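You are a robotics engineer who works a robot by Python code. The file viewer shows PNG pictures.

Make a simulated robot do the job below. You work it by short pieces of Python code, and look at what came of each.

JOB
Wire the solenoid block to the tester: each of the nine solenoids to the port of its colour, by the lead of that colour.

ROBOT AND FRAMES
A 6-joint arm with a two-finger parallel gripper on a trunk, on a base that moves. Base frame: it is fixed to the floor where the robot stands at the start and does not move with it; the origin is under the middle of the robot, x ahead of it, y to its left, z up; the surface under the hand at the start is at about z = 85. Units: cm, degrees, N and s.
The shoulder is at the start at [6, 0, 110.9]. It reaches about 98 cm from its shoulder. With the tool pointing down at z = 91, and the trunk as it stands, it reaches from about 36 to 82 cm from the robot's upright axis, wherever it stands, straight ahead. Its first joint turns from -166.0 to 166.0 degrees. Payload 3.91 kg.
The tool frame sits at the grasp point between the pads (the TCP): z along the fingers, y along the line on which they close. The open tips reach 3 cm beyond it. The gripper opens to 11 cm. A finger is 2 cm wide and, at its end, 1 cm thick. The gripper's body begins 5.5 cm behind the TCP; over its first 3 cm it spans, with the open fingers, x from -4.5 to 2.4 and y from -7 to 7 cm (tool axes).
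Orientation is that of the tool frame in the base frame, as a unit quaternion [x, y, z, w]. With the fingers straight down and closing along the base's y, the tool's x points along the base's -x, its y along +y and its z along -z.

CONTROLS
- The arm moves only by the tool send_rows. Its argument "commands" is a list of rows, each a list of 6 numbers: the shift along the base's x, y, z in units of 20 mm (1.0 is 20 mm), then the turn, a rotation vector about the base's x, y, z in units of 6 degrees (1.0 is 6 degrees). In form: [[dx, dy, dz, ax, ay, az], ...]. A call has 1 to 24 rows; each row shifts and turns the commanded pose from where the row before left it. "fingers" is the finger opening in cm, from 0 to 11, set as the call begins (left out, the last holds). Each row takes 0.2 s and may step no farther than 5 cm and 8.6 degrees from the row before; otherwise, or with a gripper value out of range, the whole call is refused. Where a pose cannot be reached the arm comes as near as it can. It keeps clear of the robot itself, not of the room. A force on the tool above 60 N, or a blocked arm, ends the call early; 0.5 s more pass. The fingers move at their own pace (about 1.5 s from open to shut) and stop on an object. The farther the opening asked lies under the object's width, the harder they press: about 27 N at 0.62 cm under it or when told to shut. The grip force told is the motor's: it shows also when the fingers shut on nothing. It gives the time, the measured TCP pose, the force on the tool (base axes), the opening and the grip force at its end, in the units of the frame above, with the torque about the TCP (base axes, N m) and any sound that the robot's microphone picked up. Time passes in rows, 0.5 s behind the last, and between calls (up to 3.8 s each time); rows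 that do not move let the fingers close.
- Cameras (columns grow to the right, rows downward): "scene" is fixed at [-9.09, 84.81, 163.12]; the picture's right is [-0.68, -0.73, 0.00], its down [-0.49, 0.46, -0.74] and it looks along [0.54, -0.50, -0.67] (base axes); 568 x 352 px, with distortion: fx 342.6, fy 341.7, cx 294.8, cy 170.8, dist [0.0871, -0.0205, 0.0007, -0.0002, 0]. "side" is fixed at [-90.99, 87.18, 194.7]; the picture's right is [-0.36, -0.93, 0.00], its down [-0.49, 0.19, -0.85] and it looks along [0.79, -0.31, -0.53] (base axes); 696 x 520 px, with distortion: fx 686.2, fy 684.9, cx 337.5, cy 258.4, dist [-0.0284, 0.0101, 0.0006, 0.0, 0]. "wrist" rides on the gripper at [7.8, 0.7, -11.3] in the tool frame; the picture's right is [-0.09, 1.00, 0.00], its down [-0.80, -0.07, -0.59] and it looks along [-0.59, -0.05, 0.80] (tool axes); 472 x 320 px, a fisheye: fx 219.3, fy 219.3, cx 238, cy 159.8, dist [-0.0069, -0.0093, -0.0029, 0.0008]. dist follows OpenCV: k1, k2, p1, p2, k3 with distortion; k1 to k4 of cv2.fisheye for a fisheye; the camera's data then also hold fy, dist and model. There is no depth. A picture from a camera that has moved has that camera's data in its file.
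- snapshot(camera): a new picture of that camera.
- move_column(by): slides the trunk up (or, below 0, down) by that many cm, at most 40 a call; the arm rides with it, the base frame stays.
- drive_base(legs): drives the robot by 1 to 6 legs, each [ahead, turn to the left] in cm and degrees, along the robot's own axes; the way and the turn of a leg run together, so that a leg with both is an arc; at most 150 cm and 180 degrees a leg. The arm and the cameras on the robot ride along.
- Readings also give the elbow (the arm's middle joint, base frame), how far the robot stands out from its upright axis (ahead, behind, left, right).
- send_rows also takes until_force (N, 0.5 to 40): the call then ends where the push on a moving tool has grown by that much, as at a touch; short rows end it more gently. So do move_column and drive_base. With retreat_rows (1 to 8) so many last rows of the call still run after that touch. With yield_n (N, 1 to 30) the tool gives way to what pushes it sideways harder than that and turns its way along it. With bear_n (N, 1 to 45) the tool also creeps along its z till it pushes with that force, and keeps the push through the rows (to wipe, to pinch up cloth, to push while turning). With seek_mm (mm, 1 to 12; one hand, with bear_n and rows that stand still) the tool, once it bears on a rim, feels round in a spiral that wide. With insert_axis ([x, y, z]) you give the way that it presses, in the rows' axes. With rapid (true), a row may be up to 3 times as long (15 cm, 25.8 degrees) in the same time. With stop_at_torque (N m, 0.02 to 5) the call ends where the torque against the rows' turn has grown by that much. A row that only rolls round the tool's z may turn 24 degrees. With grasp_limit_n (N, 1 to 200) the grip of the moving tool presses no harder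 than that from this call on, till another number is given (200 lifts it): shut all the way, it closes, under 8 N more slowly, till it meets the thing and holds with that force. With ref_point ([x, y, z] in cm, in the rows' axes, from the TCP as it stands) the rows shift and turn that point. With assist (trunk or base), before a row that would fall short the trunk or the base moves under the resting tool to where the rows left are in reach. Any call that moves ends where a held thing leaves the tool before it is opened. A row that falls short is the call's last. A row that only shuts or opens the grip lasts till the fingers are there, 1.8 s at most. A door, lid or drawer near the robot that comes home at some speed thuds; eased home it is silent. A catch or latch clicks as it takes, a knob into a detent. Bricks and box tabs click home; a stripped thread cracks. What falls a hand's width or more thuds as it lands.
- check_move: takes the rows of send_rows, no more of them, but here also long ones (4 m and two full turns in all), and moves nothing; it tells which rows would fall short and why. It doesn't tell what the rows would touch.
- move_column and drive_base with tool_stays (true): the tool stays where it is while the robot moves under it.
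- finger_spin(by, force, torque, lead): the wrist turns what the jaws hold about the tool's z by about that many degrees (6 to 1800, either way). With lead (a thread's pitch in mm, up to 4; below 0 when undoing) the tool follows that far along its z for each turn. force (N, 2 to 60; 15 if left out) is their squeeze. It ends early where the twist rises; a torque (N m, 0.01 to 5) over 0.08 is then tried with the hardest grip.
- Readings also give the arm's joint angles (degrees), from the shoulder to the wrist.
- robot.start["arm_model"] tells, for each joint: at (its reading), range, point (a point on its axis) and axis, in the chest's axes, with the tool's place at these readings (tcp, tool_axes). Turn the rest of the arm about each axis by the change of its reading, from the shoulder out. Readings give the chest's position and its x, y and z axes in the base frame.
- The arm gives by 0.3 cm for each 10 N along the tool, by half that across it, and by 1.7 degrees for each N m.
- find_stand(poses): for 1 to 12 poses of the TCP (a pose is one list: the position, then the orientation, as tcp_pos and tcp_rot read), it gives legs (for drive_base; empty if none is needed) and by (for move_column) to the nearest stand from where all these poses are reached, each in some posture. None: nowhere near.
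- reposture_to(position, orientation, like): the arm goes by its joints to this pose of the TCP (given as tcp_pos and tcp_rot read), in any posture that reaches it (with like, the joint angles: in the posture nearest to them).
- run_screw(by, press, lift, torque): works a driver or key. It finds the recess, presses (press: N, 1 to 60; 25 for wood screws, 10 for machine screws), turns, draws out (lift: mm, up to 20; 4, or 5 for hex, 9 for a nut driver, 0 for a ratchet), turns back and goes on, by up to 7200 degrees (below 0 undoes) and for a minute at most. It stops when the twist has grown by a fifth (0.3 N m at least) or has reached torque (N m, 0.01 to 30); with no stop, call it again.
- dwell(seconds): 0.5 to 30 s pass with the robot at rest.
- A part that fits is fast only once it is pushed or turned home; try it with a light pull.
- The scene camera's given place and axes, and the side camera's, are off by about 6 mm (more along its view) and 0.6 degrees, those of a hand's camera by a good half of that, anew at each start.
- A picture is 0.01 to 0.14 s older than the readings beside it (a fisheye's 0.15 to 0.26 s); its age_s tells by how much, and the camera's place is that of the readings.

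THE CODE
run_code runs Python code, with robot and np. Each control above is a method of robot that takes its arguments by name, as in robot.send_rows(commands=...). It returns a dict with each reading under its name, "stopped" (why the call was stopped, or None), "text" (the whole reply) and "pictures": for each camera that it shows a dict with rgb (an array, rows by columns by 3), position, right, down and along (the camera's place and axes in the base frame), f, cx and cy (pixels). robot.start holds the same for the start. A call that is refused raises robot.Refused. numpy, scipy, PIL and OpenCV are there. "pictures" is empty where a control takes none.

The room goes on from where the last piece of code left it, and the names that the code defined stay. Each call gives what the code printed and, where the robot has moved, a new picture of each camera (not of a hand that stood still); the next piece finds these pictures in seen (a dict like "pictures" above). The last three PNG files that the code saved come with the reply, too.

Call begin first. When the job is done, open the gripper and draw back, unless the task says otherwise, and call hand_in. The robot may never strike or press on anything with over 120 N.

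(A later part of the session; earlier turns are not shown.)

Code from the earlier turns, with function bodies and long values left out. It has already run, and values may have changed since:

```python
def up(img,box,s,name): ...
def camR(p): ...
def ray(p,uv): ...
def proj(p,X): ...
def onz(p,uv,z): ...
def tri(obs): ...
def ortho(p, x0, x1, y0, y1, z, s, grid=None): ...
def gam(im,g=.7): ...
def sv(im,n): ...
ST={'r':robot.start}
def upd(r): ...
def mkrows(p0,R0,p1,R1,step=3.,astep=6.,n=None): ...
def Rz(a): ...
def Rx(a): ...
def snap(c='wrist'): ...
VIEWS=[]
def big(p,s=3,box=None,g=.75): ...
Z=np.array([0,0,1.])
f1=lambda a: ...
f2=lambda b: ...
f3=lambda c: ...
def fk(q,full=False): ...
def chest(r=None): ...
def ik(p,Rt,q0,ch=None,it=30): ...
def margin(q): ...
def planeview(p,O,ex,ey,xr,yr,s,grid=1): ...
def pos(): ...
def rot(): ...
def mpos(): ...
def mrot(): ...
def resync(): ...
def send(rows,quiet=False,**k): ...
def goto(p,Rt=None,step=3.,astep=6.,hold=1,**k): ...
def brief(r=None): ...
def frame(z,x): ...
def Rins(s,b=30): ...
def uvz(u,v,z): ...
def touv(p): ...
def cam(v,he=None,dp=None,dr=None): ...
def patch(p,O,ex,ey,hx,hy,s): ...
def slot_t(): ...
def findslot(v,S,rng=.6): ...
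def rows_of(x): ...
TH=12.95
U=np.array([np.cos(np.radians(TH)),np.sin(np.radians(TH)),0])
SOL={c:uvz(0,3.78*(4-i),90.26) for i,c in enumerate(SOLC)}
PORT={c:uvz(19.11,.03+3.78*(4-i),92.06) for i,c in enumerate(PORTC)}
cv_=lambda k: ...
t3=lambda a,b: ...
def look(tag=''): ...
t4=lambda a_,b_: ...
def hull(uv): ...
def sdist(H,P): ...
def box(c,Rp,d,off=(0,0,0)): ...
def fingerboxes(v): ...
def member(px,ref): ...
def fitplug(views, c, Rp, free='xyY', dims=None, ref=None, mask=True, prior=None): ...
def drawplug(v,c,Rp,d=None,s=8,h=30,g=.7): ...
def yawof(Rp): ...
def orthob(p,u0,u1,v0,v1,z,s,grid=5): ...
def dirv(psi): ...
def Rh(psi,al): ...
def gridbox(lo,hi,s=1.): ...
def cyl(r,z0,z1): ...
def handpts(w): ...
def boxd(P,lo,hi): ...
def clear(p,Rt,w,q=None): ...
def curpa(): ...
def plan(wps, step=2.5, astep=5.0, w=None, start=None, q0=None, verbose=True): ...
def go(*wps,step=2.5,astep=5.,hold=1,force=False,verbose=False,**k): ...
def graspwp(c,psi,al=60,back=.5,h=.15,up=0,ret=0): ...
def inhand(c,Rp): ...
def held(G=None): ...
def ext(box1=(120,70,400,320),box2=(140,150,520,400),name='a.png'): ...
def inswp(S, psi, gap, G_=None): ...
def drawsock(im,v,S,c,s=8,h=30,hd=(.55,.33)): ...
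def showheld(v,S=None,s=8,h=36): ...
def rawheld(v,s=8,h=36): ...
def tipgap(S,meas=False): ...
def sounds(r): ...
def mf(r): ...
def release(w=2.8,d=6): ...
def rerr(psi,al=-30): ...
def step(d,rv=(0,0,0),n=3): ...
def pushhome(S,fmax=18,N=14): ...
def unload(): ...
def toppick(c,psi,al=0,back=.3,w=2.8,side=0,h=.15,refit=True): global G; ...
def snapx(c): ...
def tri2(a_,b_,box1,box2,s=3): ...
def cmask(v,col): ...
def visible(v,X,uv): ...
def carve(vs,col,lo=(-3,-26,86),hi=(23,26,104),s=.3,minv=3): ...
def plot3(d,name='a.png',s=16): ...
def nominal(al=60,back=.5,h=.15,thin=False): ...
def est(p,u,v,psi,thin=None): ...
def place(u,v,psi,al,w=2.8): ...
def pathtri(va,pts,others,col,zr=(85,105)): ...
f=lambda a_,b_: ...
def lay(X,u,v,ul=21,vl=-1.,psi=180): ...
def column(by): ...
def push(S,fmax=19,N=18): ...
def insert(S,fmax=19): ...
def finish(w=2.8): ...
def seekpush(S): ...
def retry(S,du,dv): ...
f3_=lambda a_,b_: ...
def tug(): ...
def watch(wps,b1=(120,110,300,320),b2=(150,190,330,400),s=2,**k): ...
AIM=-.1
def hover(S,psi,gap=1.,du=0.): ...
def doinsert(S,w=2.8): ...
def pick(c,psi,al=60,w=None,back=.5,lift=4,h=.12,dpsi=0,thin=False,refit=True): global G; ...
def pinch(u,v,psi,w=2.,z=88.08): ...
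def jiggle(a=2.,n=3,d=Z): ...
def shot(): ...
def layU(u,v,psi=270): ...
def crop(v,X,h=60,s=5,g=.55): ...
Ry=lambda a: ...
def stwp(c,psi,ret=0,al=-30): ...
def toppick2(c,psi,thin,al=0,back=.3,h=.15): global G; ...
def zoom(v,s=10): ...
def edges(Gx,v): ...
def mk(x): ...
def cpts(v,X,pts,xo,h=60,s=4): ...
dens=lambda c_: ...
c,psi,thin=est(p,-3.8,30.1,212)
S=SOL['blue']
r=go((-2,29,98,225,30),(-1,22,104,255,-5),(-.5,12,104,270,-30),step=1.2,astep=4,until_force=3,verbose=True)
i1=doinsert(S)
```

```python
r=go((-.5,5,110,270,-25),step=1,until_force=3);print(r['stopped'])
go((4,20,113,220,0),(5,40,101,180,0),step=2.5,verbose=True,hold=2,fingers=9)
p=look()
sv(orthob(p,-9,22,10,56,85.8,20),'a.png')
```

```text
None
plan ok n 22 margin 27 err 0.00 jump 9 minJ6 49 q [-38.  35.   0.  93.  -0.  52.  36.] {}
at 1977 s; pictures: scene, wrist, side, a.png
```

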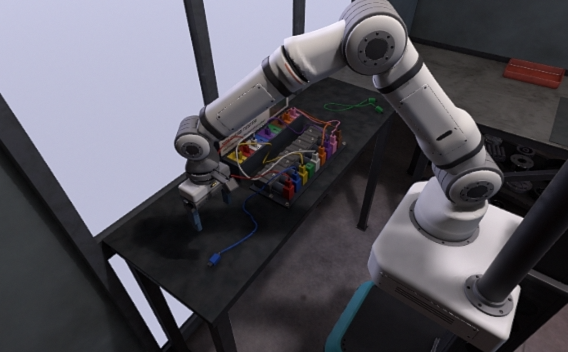

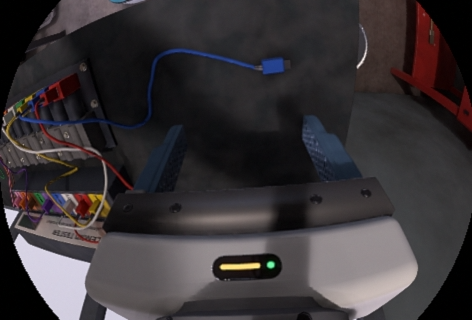

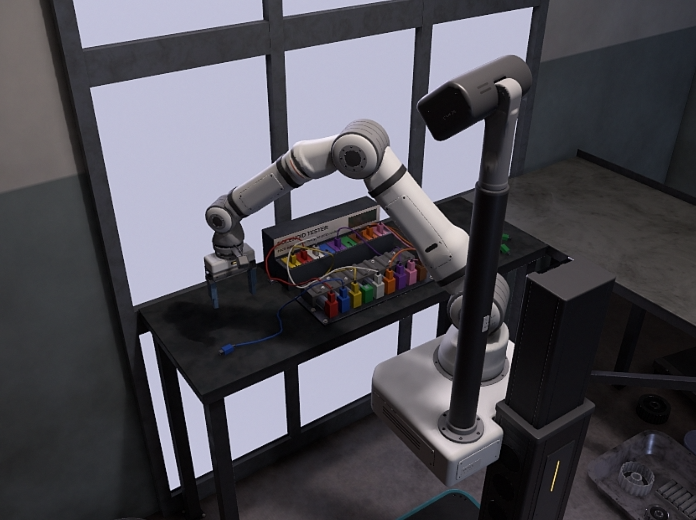

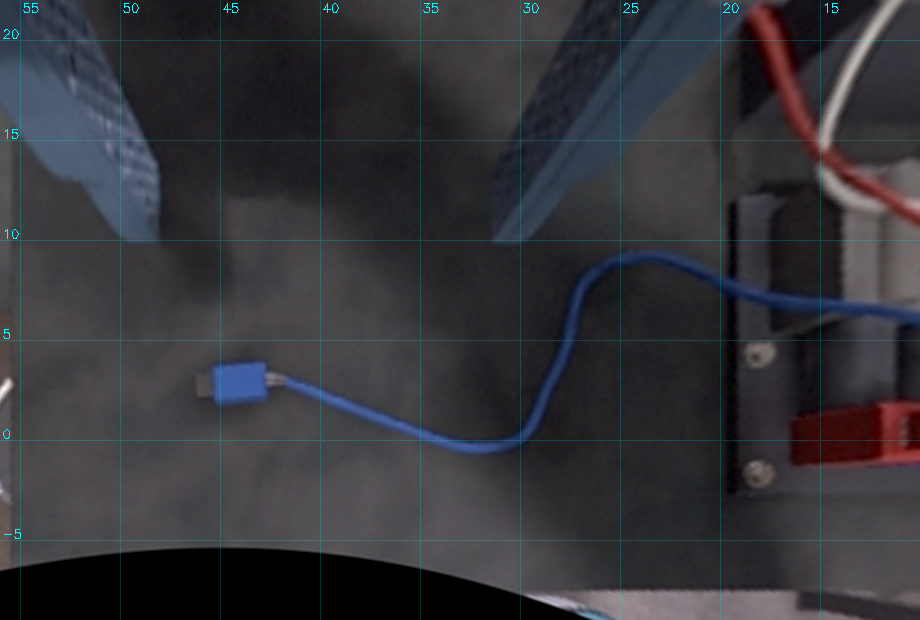

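```python
c,psi,thin=est(p,2.9,44,93)
go((4,44,98,110,0),step=2.5)
toppick2(c,psi,False,al=0)
goto(pos()+1*Z,step=1)
place(1.5,48.5,85,0,w=2.8)
go(graspwp(uvz(1.5,48.5,0),90,20,up=5),fingers=5,hold=2)
p=look()
c,psi,thin=est(p,1.5,48.5,87)
sv(np.hstack([drawplug(p,c,Rz(TH+psi)*Rx(90*thin),s=6,h=34)]),'a.png')
```

```text
plug flat [ 2.89 44.   85.62] 95.3 0.094
plug thin [ 2.83 43.95 85.81] 97.6 0.224
refit [-0.05  0.09  0.  ] 0.219
w 1.49
STOP: stopped in row 8: the force on the tool changed by as much as was asked; the commanded pose now lies on the row's line, as far along as the tool got
plug flat [ 1.46 47.24 85.62] 81.0 0.116
plug thin [ 1.46 47.29 85.81] 78.3 0.325
at 1995 s; pictures: scene, wrist, side, b.png, a.png
```

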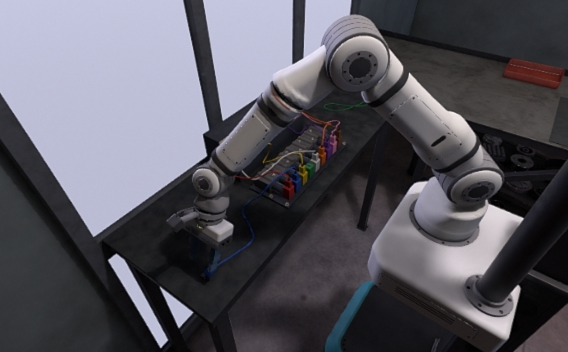

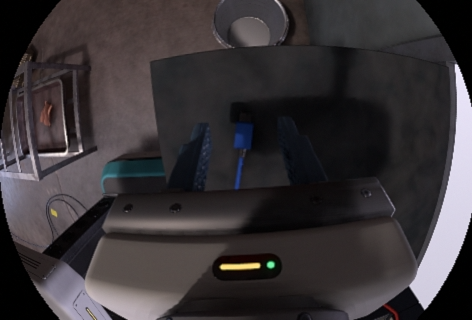

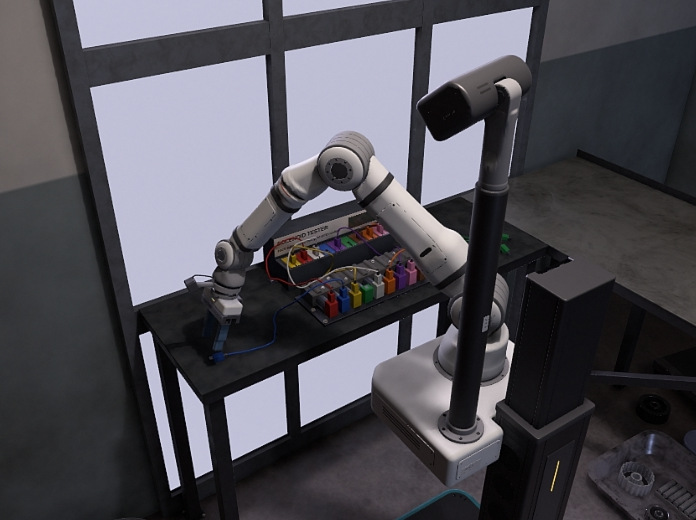

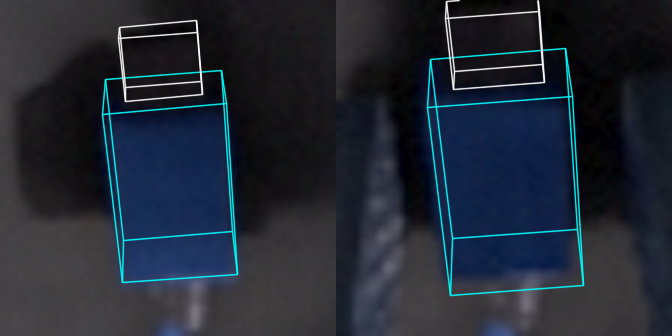

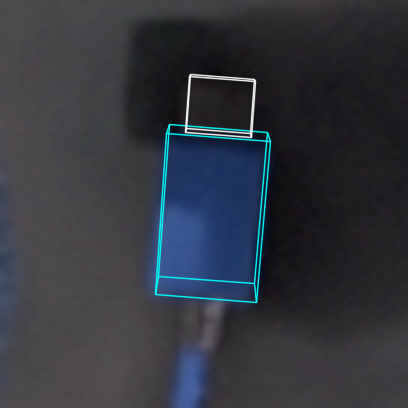

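```python
ps,ok,q=plan([graspwp(c,psi,60,up=6),graspwp(c,psi,60,up=0)])
cc,A=chest();pts=fk(q,True)[2];print('wrist',touv(cc+A@pts[5]))
pick(c,psi,60)
```

```text
plan ok n 12 margin 28 err 0.00 jump 13 minJ6 27 q [-30.  51.   0. 116. 120.  53.  13.] {'bump-bench': 1.5, 'fing-bench': 0.2}
wrist [-1.68 27.41 97.8 ]
refit [-0.03 -0.05  0.  ] 0.233
held w 1.49 27.0
at 2002 s; pictures: scene, wrist, side, c.png
```

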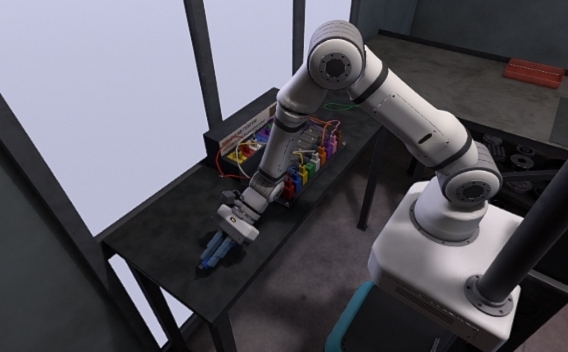

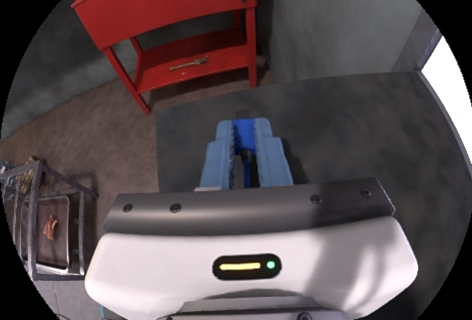

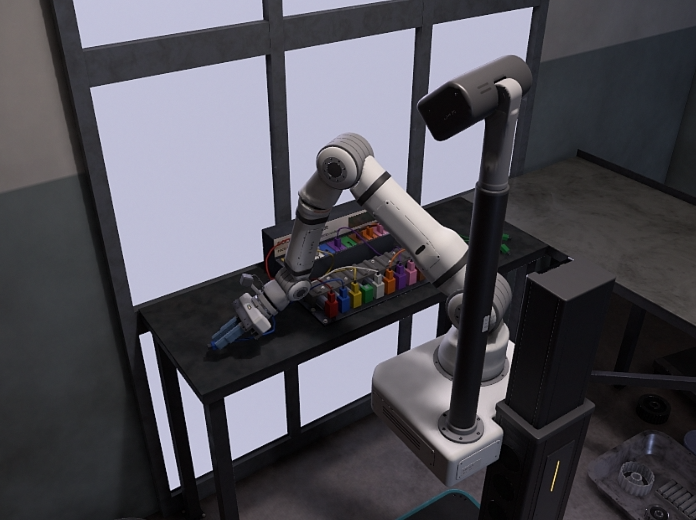

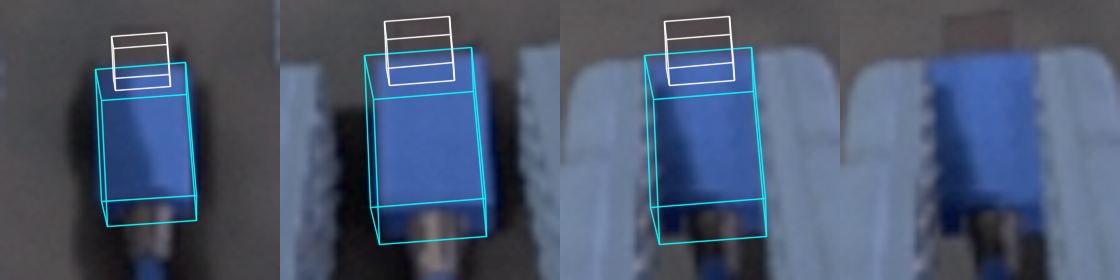

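```python
S=PORT['blue']
r=watch([(2,42,100,90,25),(8,36,108,140,-5),(13,27,113,200,-20),(16,15,113,250,-30),(18.5,4,108,270,-30)],b1=(170,80,350,260),step=1.2)
ph=look();sv(big(ph,2,(80,0,400,220),.6),'b.png')
```

```text
(2, 42, 100, 90, 25) [1.0, 0.2, -0.3] False 1.49
(8, 36, 108, 140, -5) [-0.5, -0.4, 0.3] False 1.49
(13, 27, 113, 200, -20) [0.8, 0.4, -0.6] False 1.49
(16, 15, 113, 250, -30) [0.4, -0.2, 0.6] False 1.49
(18.5, 4, 108, 270, -30) [0.6, -0.8, -0.2] False 1.49
at 2028 s; pictures: scene, wrist, side, a.png, b.png
```

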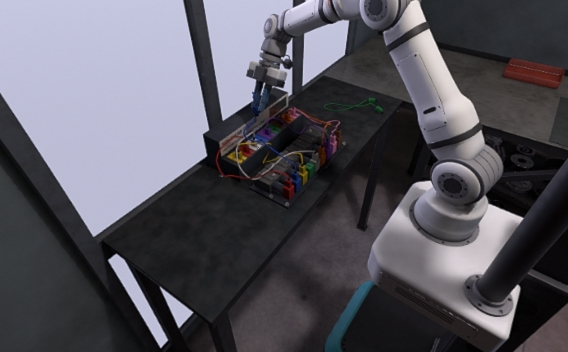

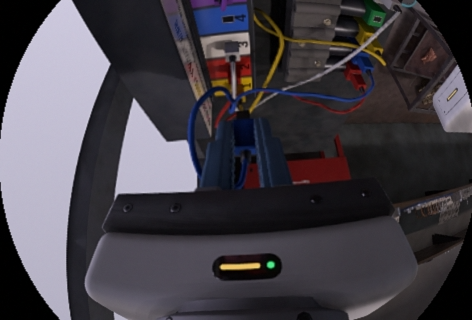

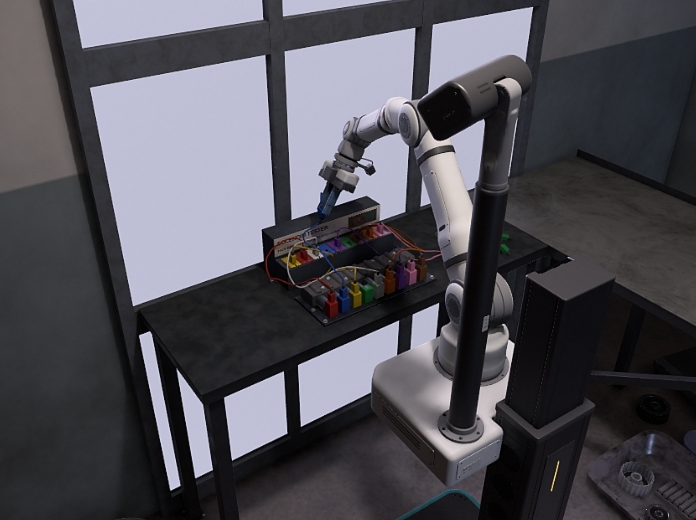

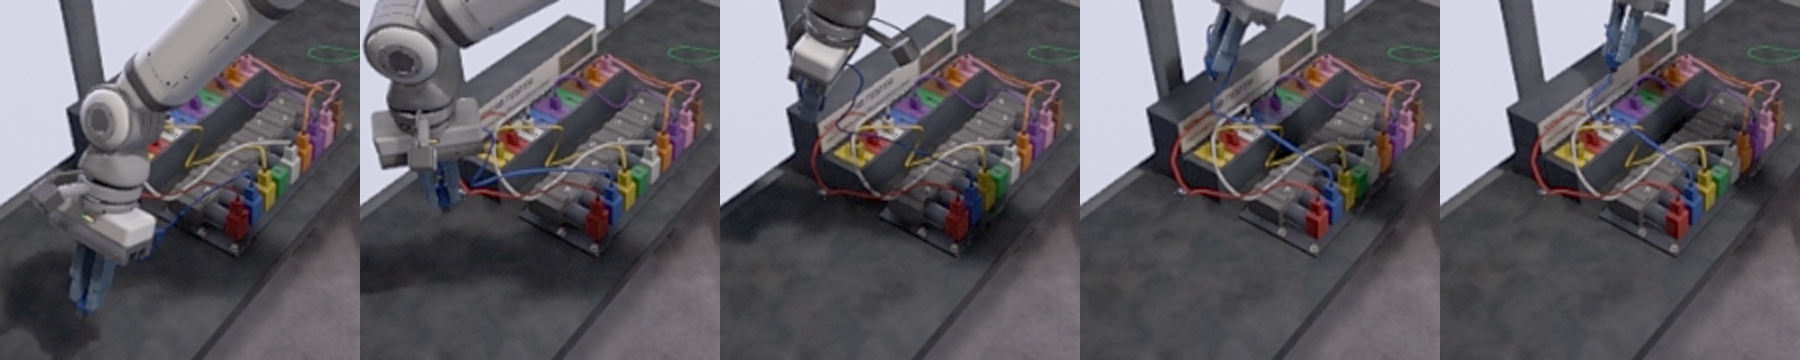

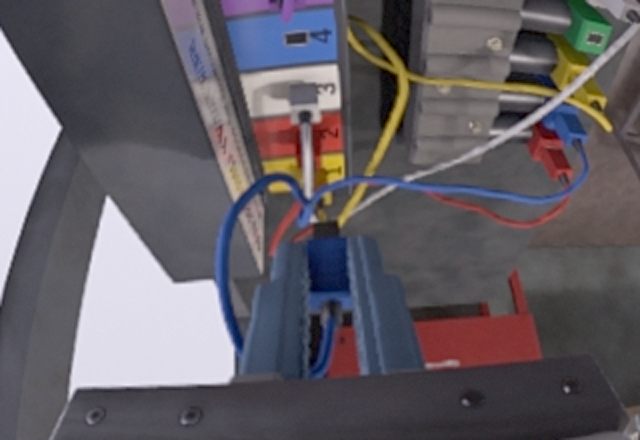

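```python
Sa=S+AIM*dirv(270);ims=[]
for gap in(7,4,1.0):
    r=go(inswp(Sa,270,gap),step=.6,until_force=3,hold=2);ph=look();ims.append(big(ph,3,(150,0,330,190),.6));print(gap,r['wrist_force'],r['stopped'])
    if r['stopped']:break
sv(np.hstack(ims),'a.png');sv(showheld(ph,S,s=6,h=42),'b.png')
```

```text
7 [0.2, -0.1, 0.0] None
4 [0.1, -0.1, -0.2] None
1.0 [0.4, 0.3, -0.4] None
at 2034 s; pictures: scene, wrist, side, a.png, b.png
```

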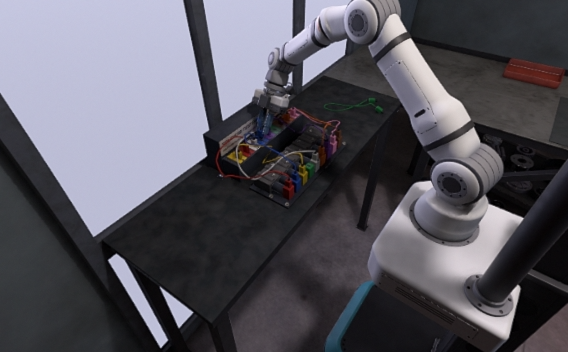

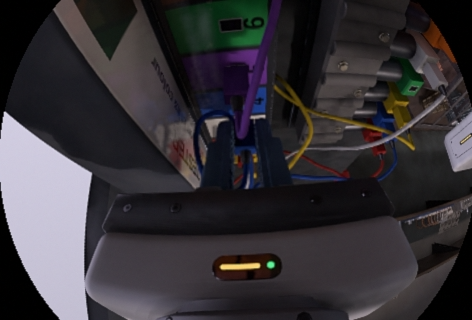

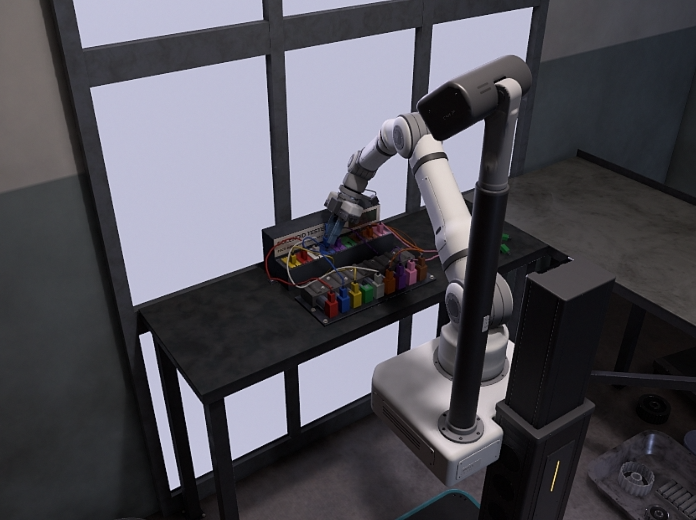

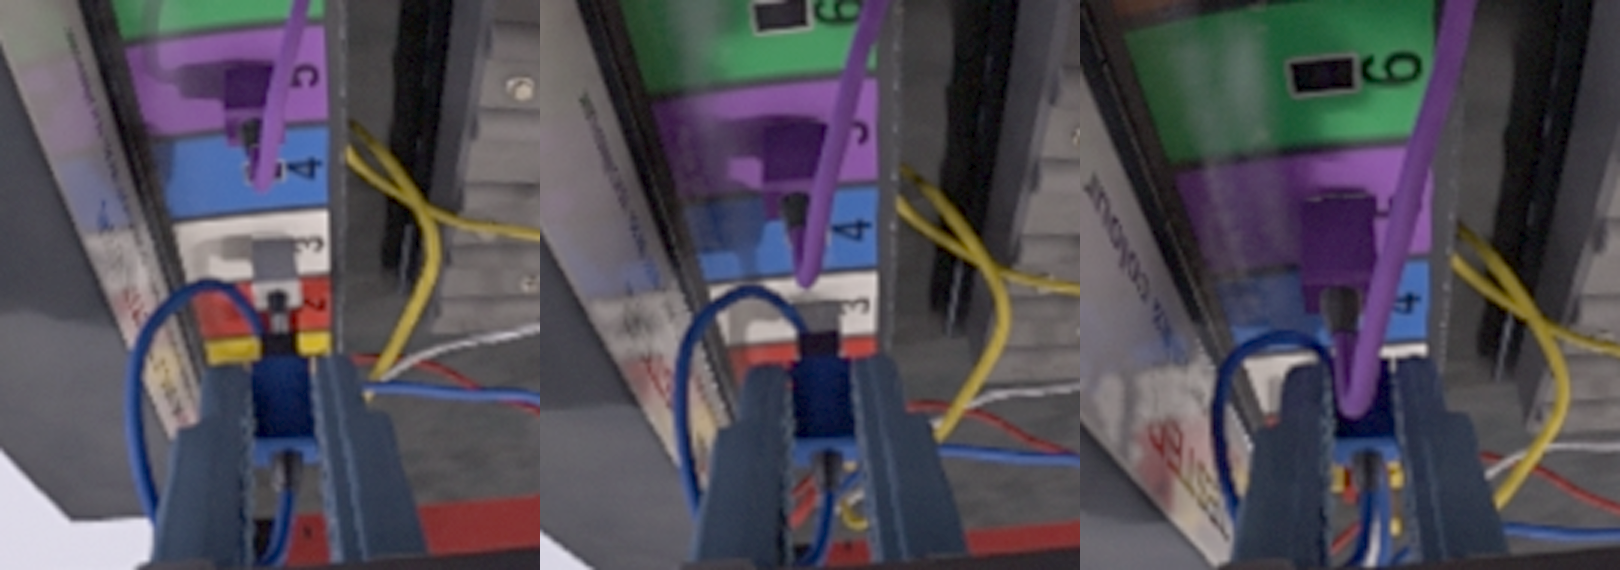

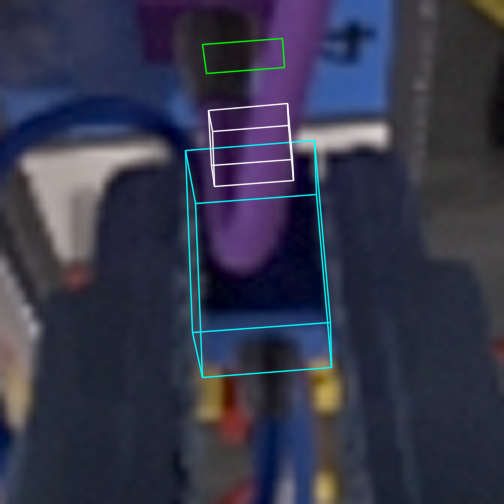

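```python
s_=snap('scene');t_=snap('side')
sv(np.hstack([big(s_,10,(228,105,288,165),.5),big(t_,10,(295,215,355,275),.5)]),'a.png')
sv(big(ph,7,(180,80,290,170),.45),'b.png')
```

```text
at 2034 s; pictures: a.png, b.png
```

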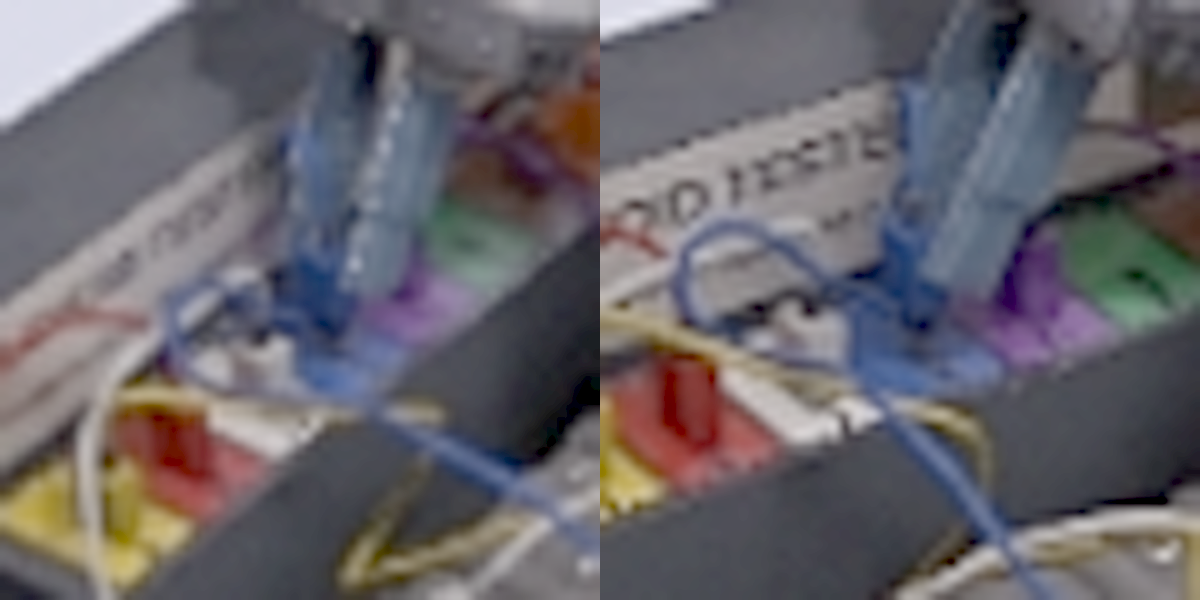

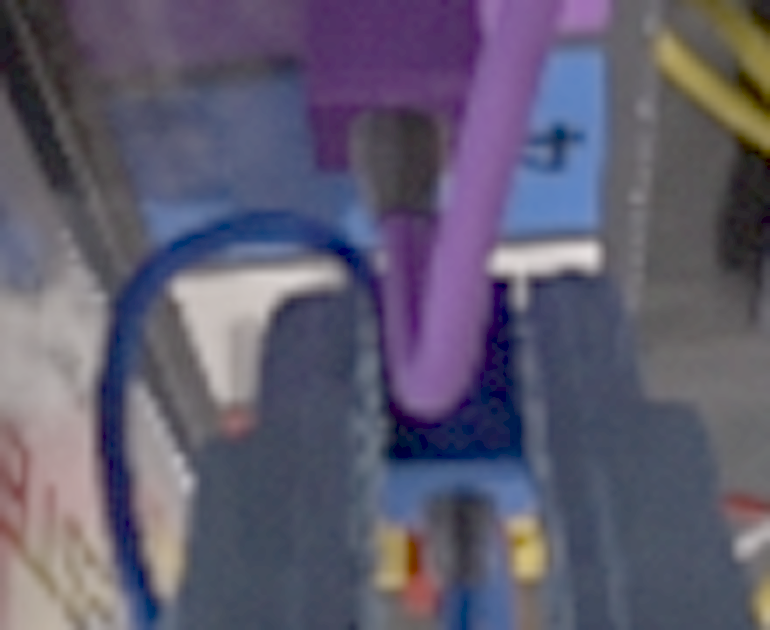

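```python
goto(pos()+.08*U)
ok=insert(S,fmax=18);print(ok)
ph=look();sv(np.hstack([big(ph,6,(180,80,290,170),.45),big(snap('side'),9,(295,215,355,275),.5)]),'b.png')
```

```text
touch [ 0.02  0.   -0.11] [0.5, -0.8, 1.5] []
-0.11:0,-2,3 -0.16:1,-2,4 -0.30:-0,0,4 -0.35:-0,-0,6 -0.35:-0,0,6 -0.40:0,-1,8 -0.40:1,-1,10 -0.55:-1,1,12 -0.84:-1,1,10 -0.95:-0,-0,9 [ 0.15 -0.03 -0.95] ['heard: snap']
True
at 2048 s; pictures: scene, wrist, side, b.png
```

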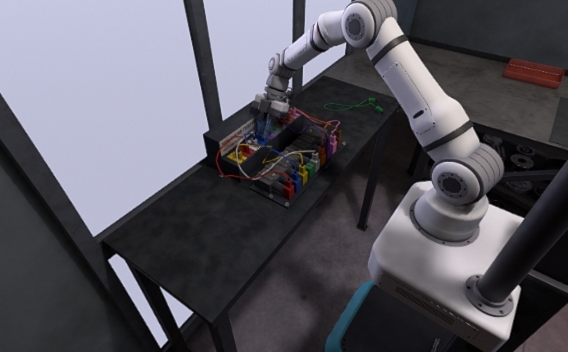

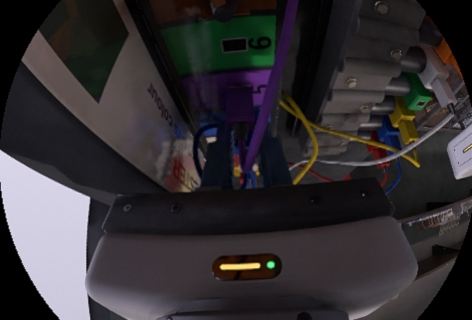

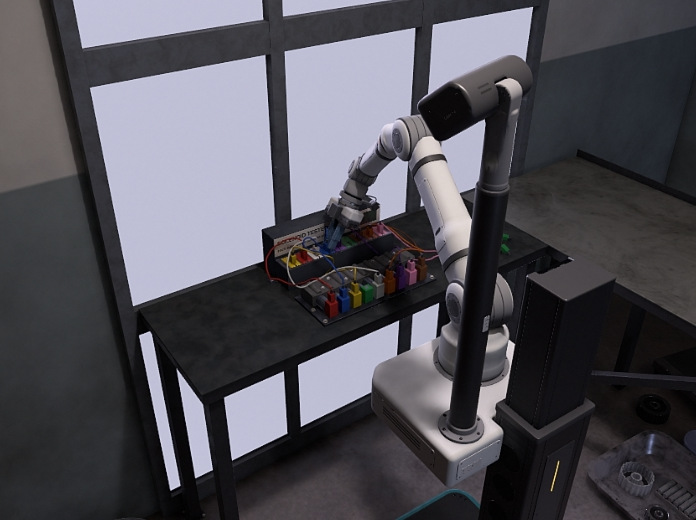

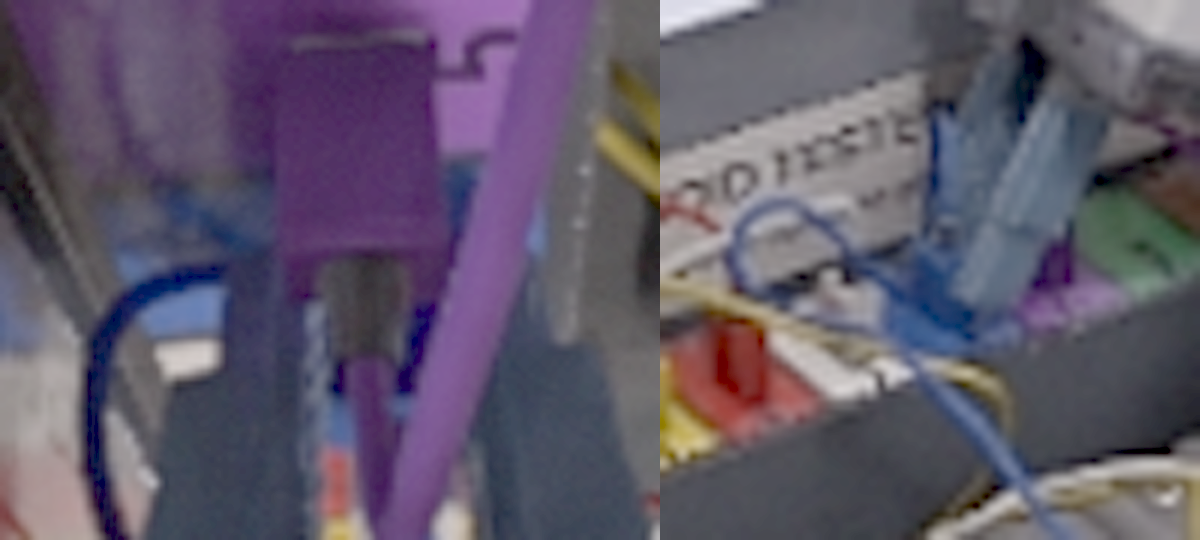

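```python
p=finish(2.6)
r=go((19,-4,108,270,-30),step=.8,until_force=3);print(r['stopped'],r['wrist_force'])
go((15,-2,114,220,-5),(11,0,116,180,0),step=2,verbose=True,fingers=9,hold=2);pw=look()
sv(orthob(pw,-4,26,-28,28,93,17),'b.png')
sv(big(pw,4,(130,60,360,170),.6),'a.png')
```

```text
tug [0.9, -2.0] rise 0.00 []
None [0.3, 0.7, -0.9]
plan ok n 21 margin 42 err 0.01 jump 6 minJ6 60 q [ 5. 20.  0. 93. -0. 67. -6.] {}
at 2067 s; pictures: scene, wrist, side, b.png, a.png
```

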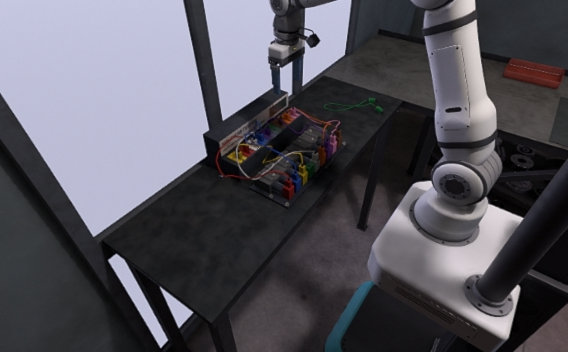

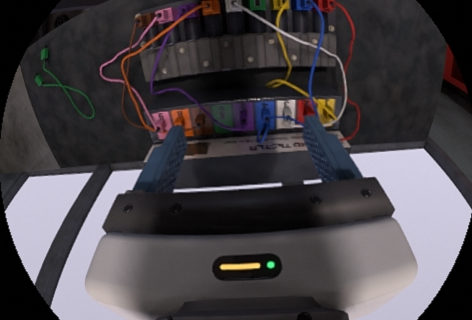

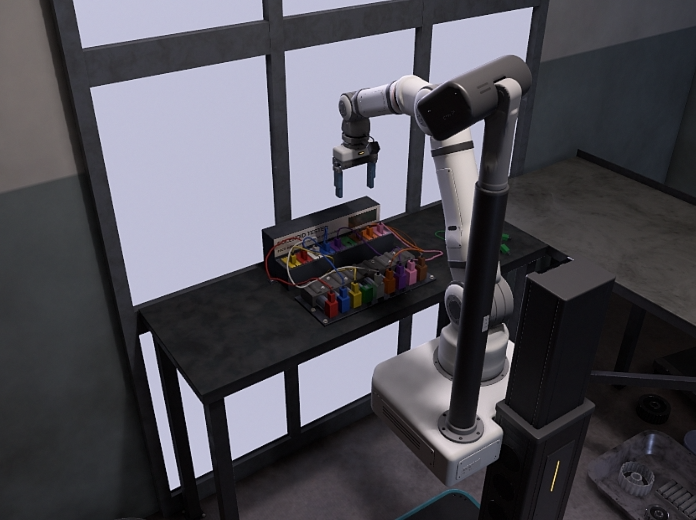

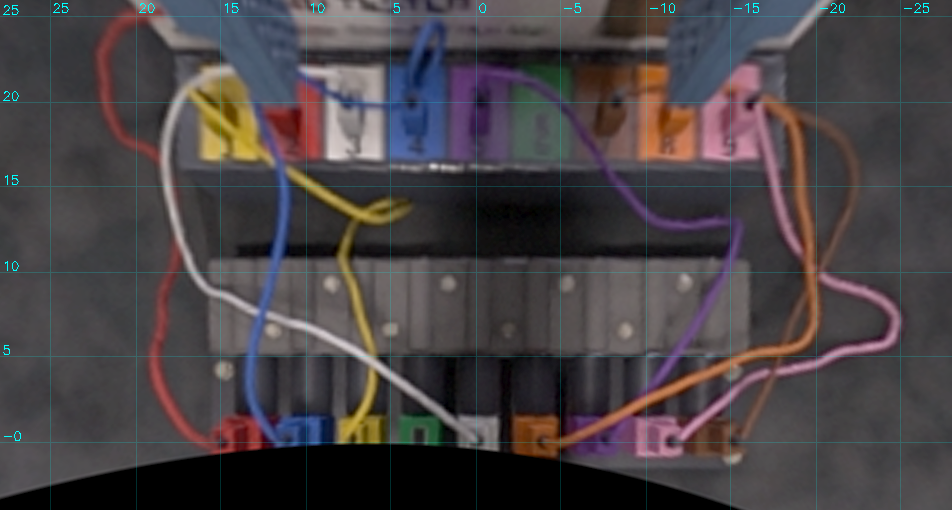

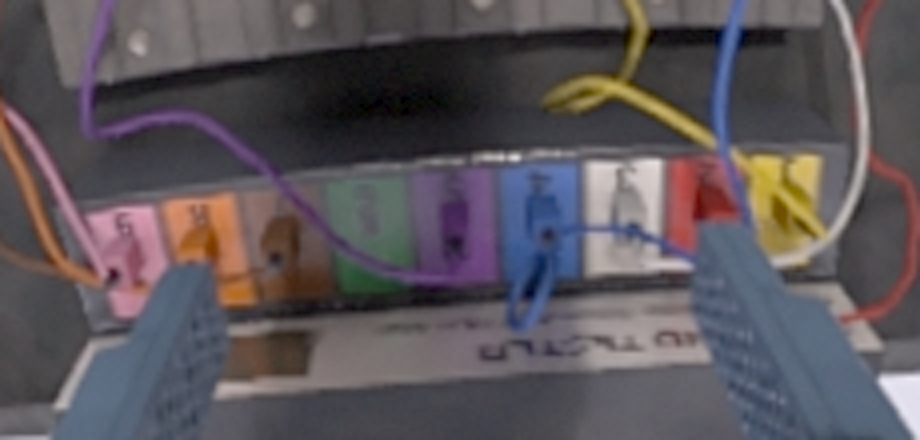

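```python
for i in range(196,len(VIEWS)): print(i,touv(VIEWS[i]['tcp']).round(1),end='; ')
Rs=Rz(TH+90)*Ry(90)
def seat(v,Sx,s=6,h=30,dz=0): return drawplug(v,Sx+(1.3+dz)*Z,Rs,s=s,h=h,g=.5)
n=len(VIEWS)
rows=[]
rows.append(np.hstack([seat(VIEWS[182],PORT[k]) for k in('pink','brown','purple','white')]))
rows.append(np.hstack([seat(VIEWS[n-3],PORT['purple']),seat(VIEWS[n-4],PORT['purple']),seat(VIEWS[153],PORT['purple']),seat(VIEWS[154],PORT['purple'])]))
sv(np.vstack(rows),'a.png')
```

```text
196 [  4. -46. 100.]; 197 [ 6. 42. 99.]; 198 [-4.3 38.2 93.3]; 199 [-4.5 39.1 91.3]; 200 [-4.4 39.  88.3]; 201 [-3.  32.2 93.3]; 202 [-1.7 30.8 91.4]; 203 [-1.7 30.9 87.6]; 204 [-1.8 30.9 91.6]; 205 [ -0.5  12.  104. ]; 206 [-0.   9.5 95.8]; 207 [ 0.   7.1 99.3]; 208 [  5.  40. 101.]; 209 [ 2.9 43.9 91.1]; 210 [ 2.8 44.  88.2]; 211 [ 1.5 47.3 93.4]; 212 [ 1.1 44.9 91.4]; 213 [ 1.1 44.9 87.6]; 214 [ 1.  44.9 91.6]; 215 [ 18.5   4.  108. ]; 216 [ 19.1   2.  103.6]; 217 [ 19.1   2.  100.6]; 218 [19.1  2.  97.6]; 219 [19.2  1.8 95.6]; 220 [ 19.2  -0.6 101. ]; 221 [ 11.  -0. 116.];
at 2067 s; pictures: a.png
```

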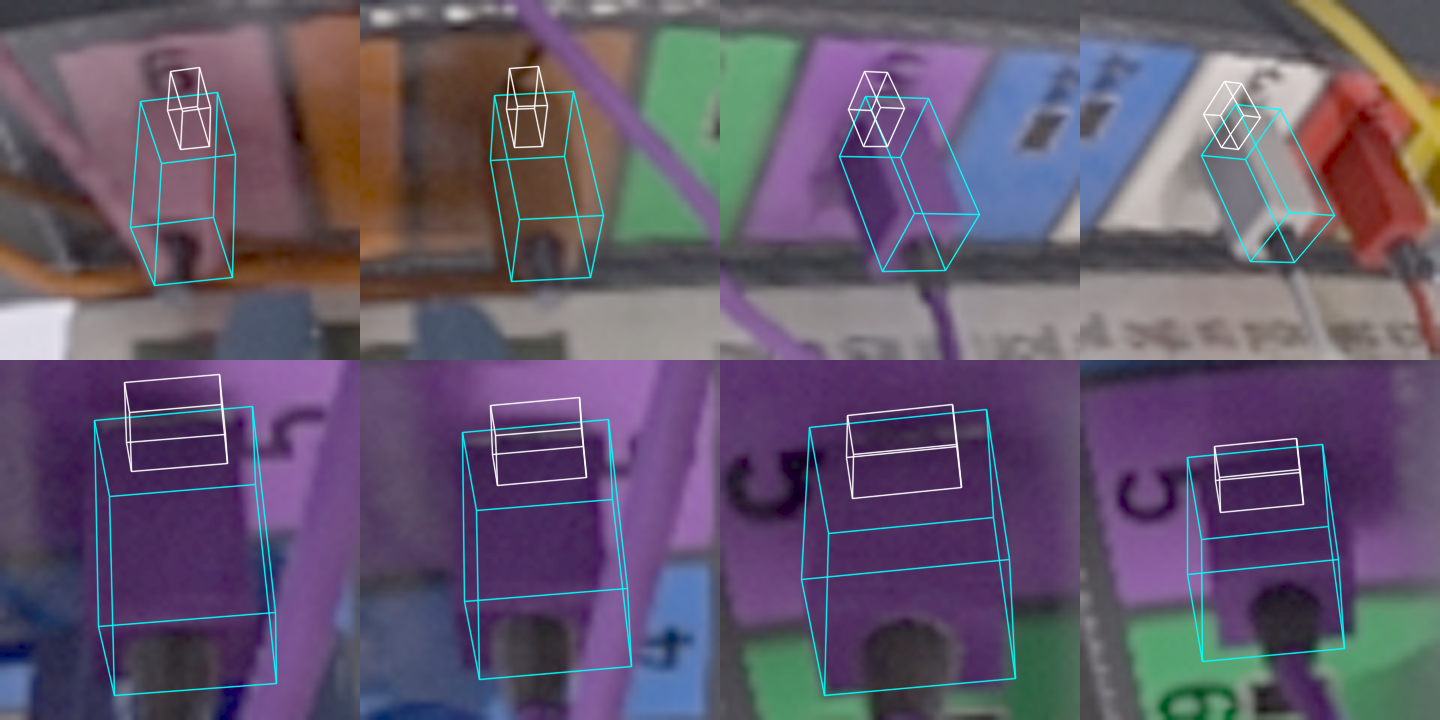

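```python
go((6,-35,114,180,0),(0,-46,98,182,0),step=2.5,verbose=True,hold=2,fingers=6)
p=look()
c,psi,thin=est(p,-2.5,-46,184)
toppick2(c,psi,False,al=0)
goto(pos()+2*Z,step=1)
place(-4,-30,125,0,w=2.8)
go((0,-33,98,150,0),fingers=7,hold=2)
p=look()
sv(orthob(p,-9,22,-58,-20,85.8,20),'a.png')
```

```text
plan ok n 24 margin 42 err 0.00 jump 3 minJ6 59 q [ 50.  49.   0.  72.   0.  59. -53.] {}
plug flat [ -2.59 -46.18  85.62] 188.3 0.188
plug thin [ -2.66 -46.16  85.81] 195.4 0.329
refit [0.3  0.16 0.  ] 0.215
w 1.5
at 2089 s; pictures: scene, wrist, side, b.png, a.png
```

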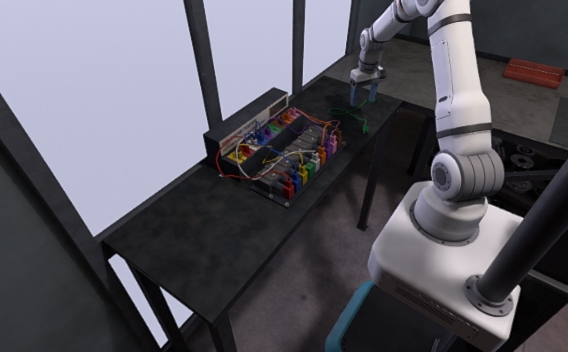

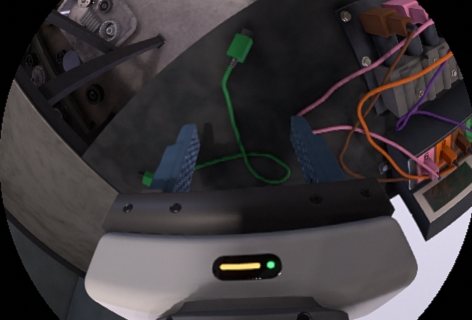

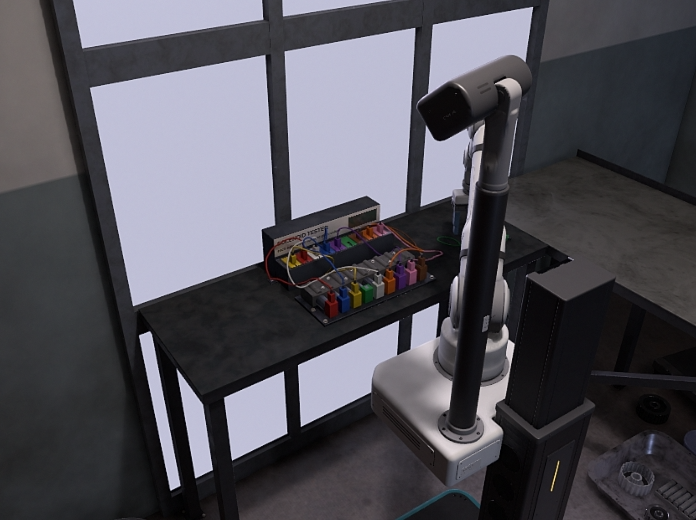

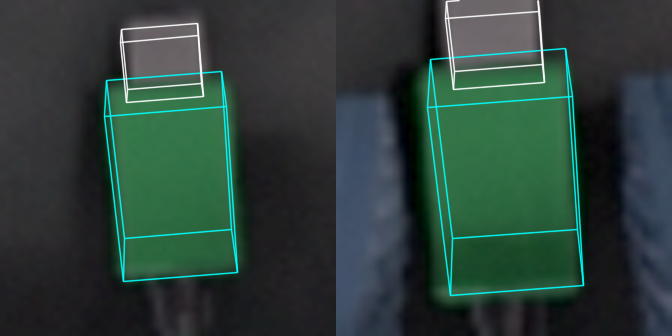

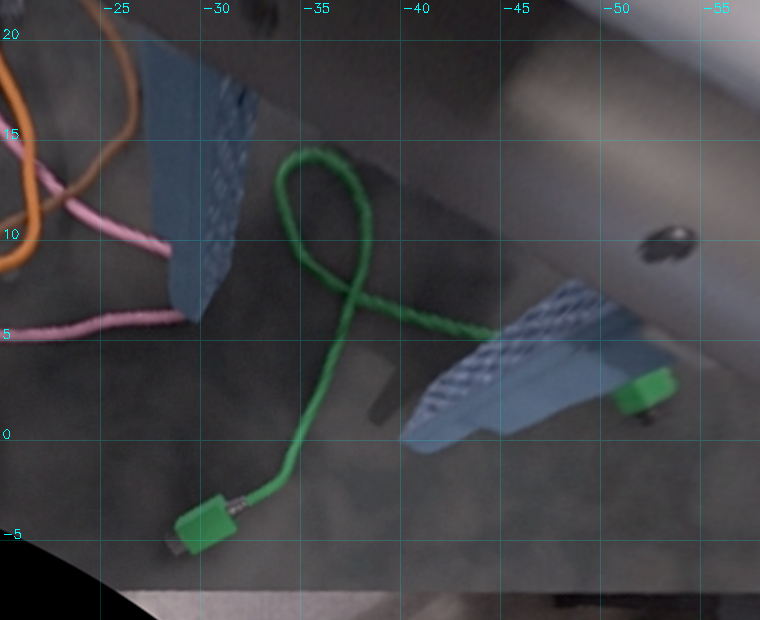

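```python
c,psi,thin=est(p,-4.2,-30.2,122)
go(graspwp(c,psi,25,up=4),fingers=5,hold=2);p2=look()
c,psi,thin=est([p,p2],-4.2,-30.2,122)
sv(np.hstack([drawplug(v_,c,Rz(TH+psi)*Rx(90*thin),s=6,h=34) for v_ in(p,p2)]),'a.png')
for al in(54,57,60):
  for d in(0,-10):
    print(al,d,end=' ');plan([graspwp(c,psi+d,al,up=6),graspwp(c,psi+d,al,up=0)])
```

```text
plug flat [ -4.38 -30.26  85.62] 119.9 0.159
plug thin [ -4.4  -30.22  85.81] 116.9 0.308
plug flat [ -4.38 -30.27  85.62] 120.1 0.189
plug thin [ -4.41 -30.24  85.81] 117.5 0.318
54 0 plan ok n 9 margin 7 err 0.00 jump 7 minJ6 76 q [ 47.  71.   0.  58.  10. 104.   9.] {'fing-bench': 0.2}
54 -10 plan ok n 10 margin 10 err 0.00 jump 5 minJ6 75 q [ 50.  70.   0.  61.  15. 101.  14.] {'fing-bench': 0.2}
57 0 plan ok n 10 margin 4 err 0.00 jump 6 minJ6 76 q [ 47.  73.   0.  55.  10. 108.   9.] {'fing-bench': 0.2}
57 -10 plan ok n 10 margin 7 err 0.00 jump 6 minJ6 76 q [ 50.  72.   0.  58.  16. 105.  15.] {'fing-bench': 0.2}
60 0 PLAN BAD n 11 margin 0 err 0.00 jump 6 minJ6 75 q [ 47.  75.   0.  52.  11. 112.  10.] {'bump-bench': 1.5, 'fing-bench': 0.2}
60 -10 plan ok n 11 margin 4 err 0.00 jump 6 minJ6 75 q [ 50.  74.   0.  56.  17. 108.  15.] {'bump-bench': 1.5, 'fing-bench': 0.2}
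at 2091 s; pictures: scene, wrist, side, a.png
```

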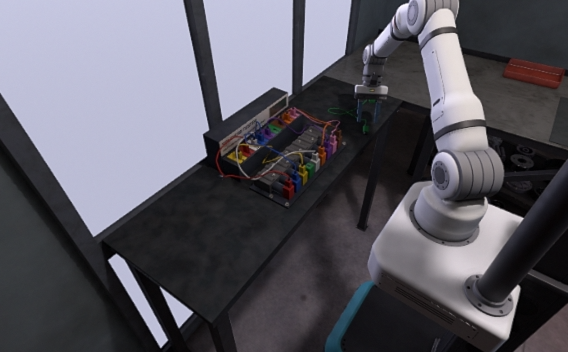

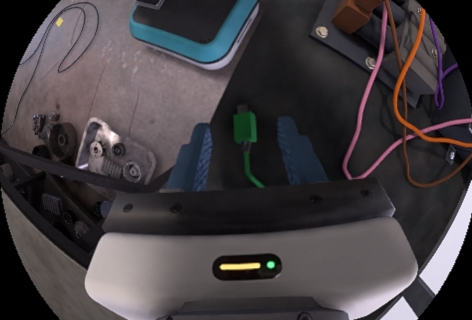

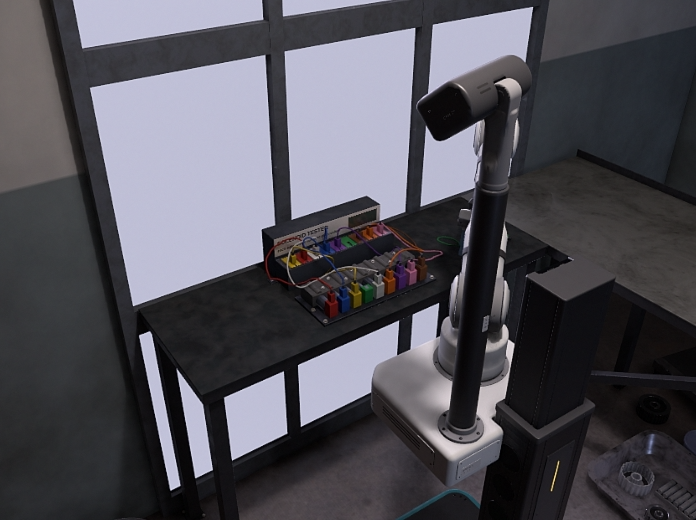

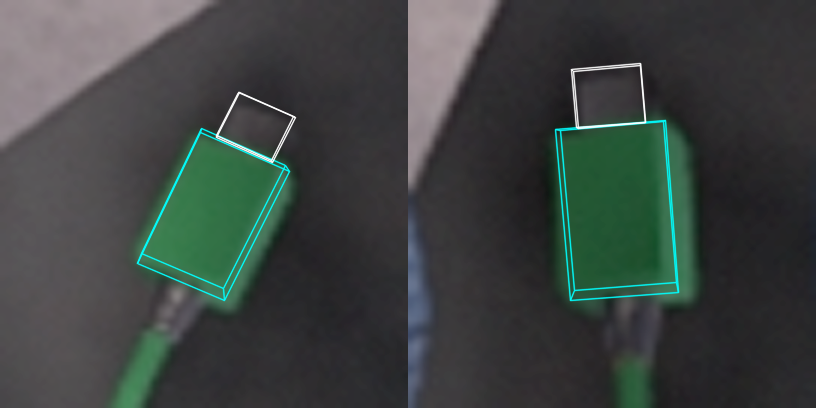

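```python
c=c+.17*rot().apply([0,1,0])
pick(c,119,57,w=3.1,refit=False)
```

```text
held w 1.83 26.6
Traceback (most recent call last):
  File "code176", line 2, in <module>
    pick(c,119,57,w=3.1,refit=False)
    ~~~~^^^^^^^^^^^^^^^^^^^^^^^^^^^^
  File "code91", line 18, in pick
    if abs(ST['r']['width']-(1.2 if thin else 1.5))>.12: raise RuntimeError('odd width')
                                                         ^^^^^^^^^^^^^^^^^^^^^^^^^^^^^^^
RuntimeError: odd width
at 2098 s; pictures: scene, wrist, side, c.png
```

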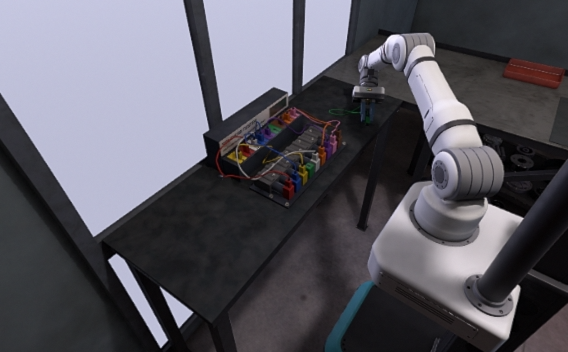

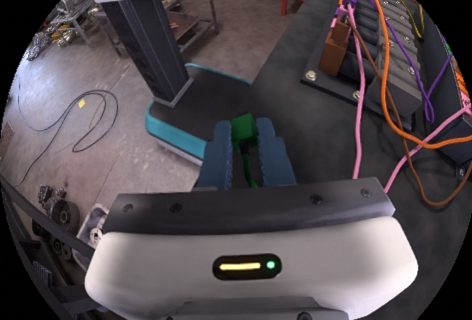

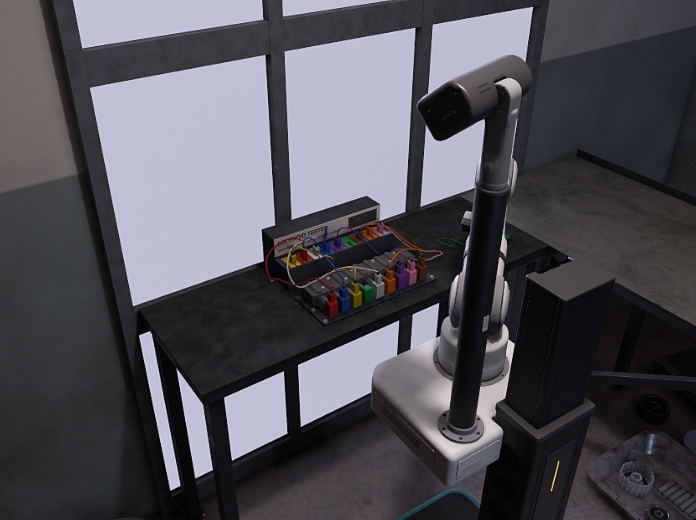

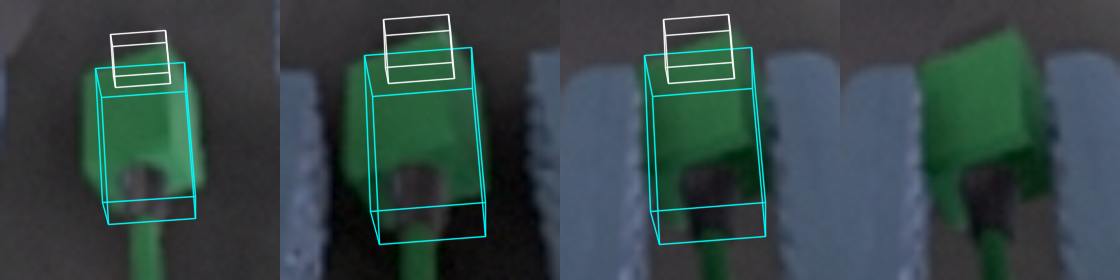

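```python
r=watch([(-1,-34,100,130,30),(3,-40,114,150,5),(4,-43,126,170,-15),(4,-44,137,180,-30)],b1=(290,20,430,160),s=3,step=1.)
p=look();sv(rawheld(p,s=6,h=36),'b.png')
```

```text
(-1, -34, 100, 130, 30) [-0.3, 1.0, 0.0] False 1.83
(3, -40, 114, 150, 5) [0.2, 0.0, -0.7] False 1.83
(4, -43, 126, 170, -15) [-0.4, -0.7, -0.2] False 1.83
(4, -44, 137, 180, -30) [-0.4, -0.6, -1.6] False 1.81
at 2120 s; pictures: scene, wrist, side, a.png, b.png
```

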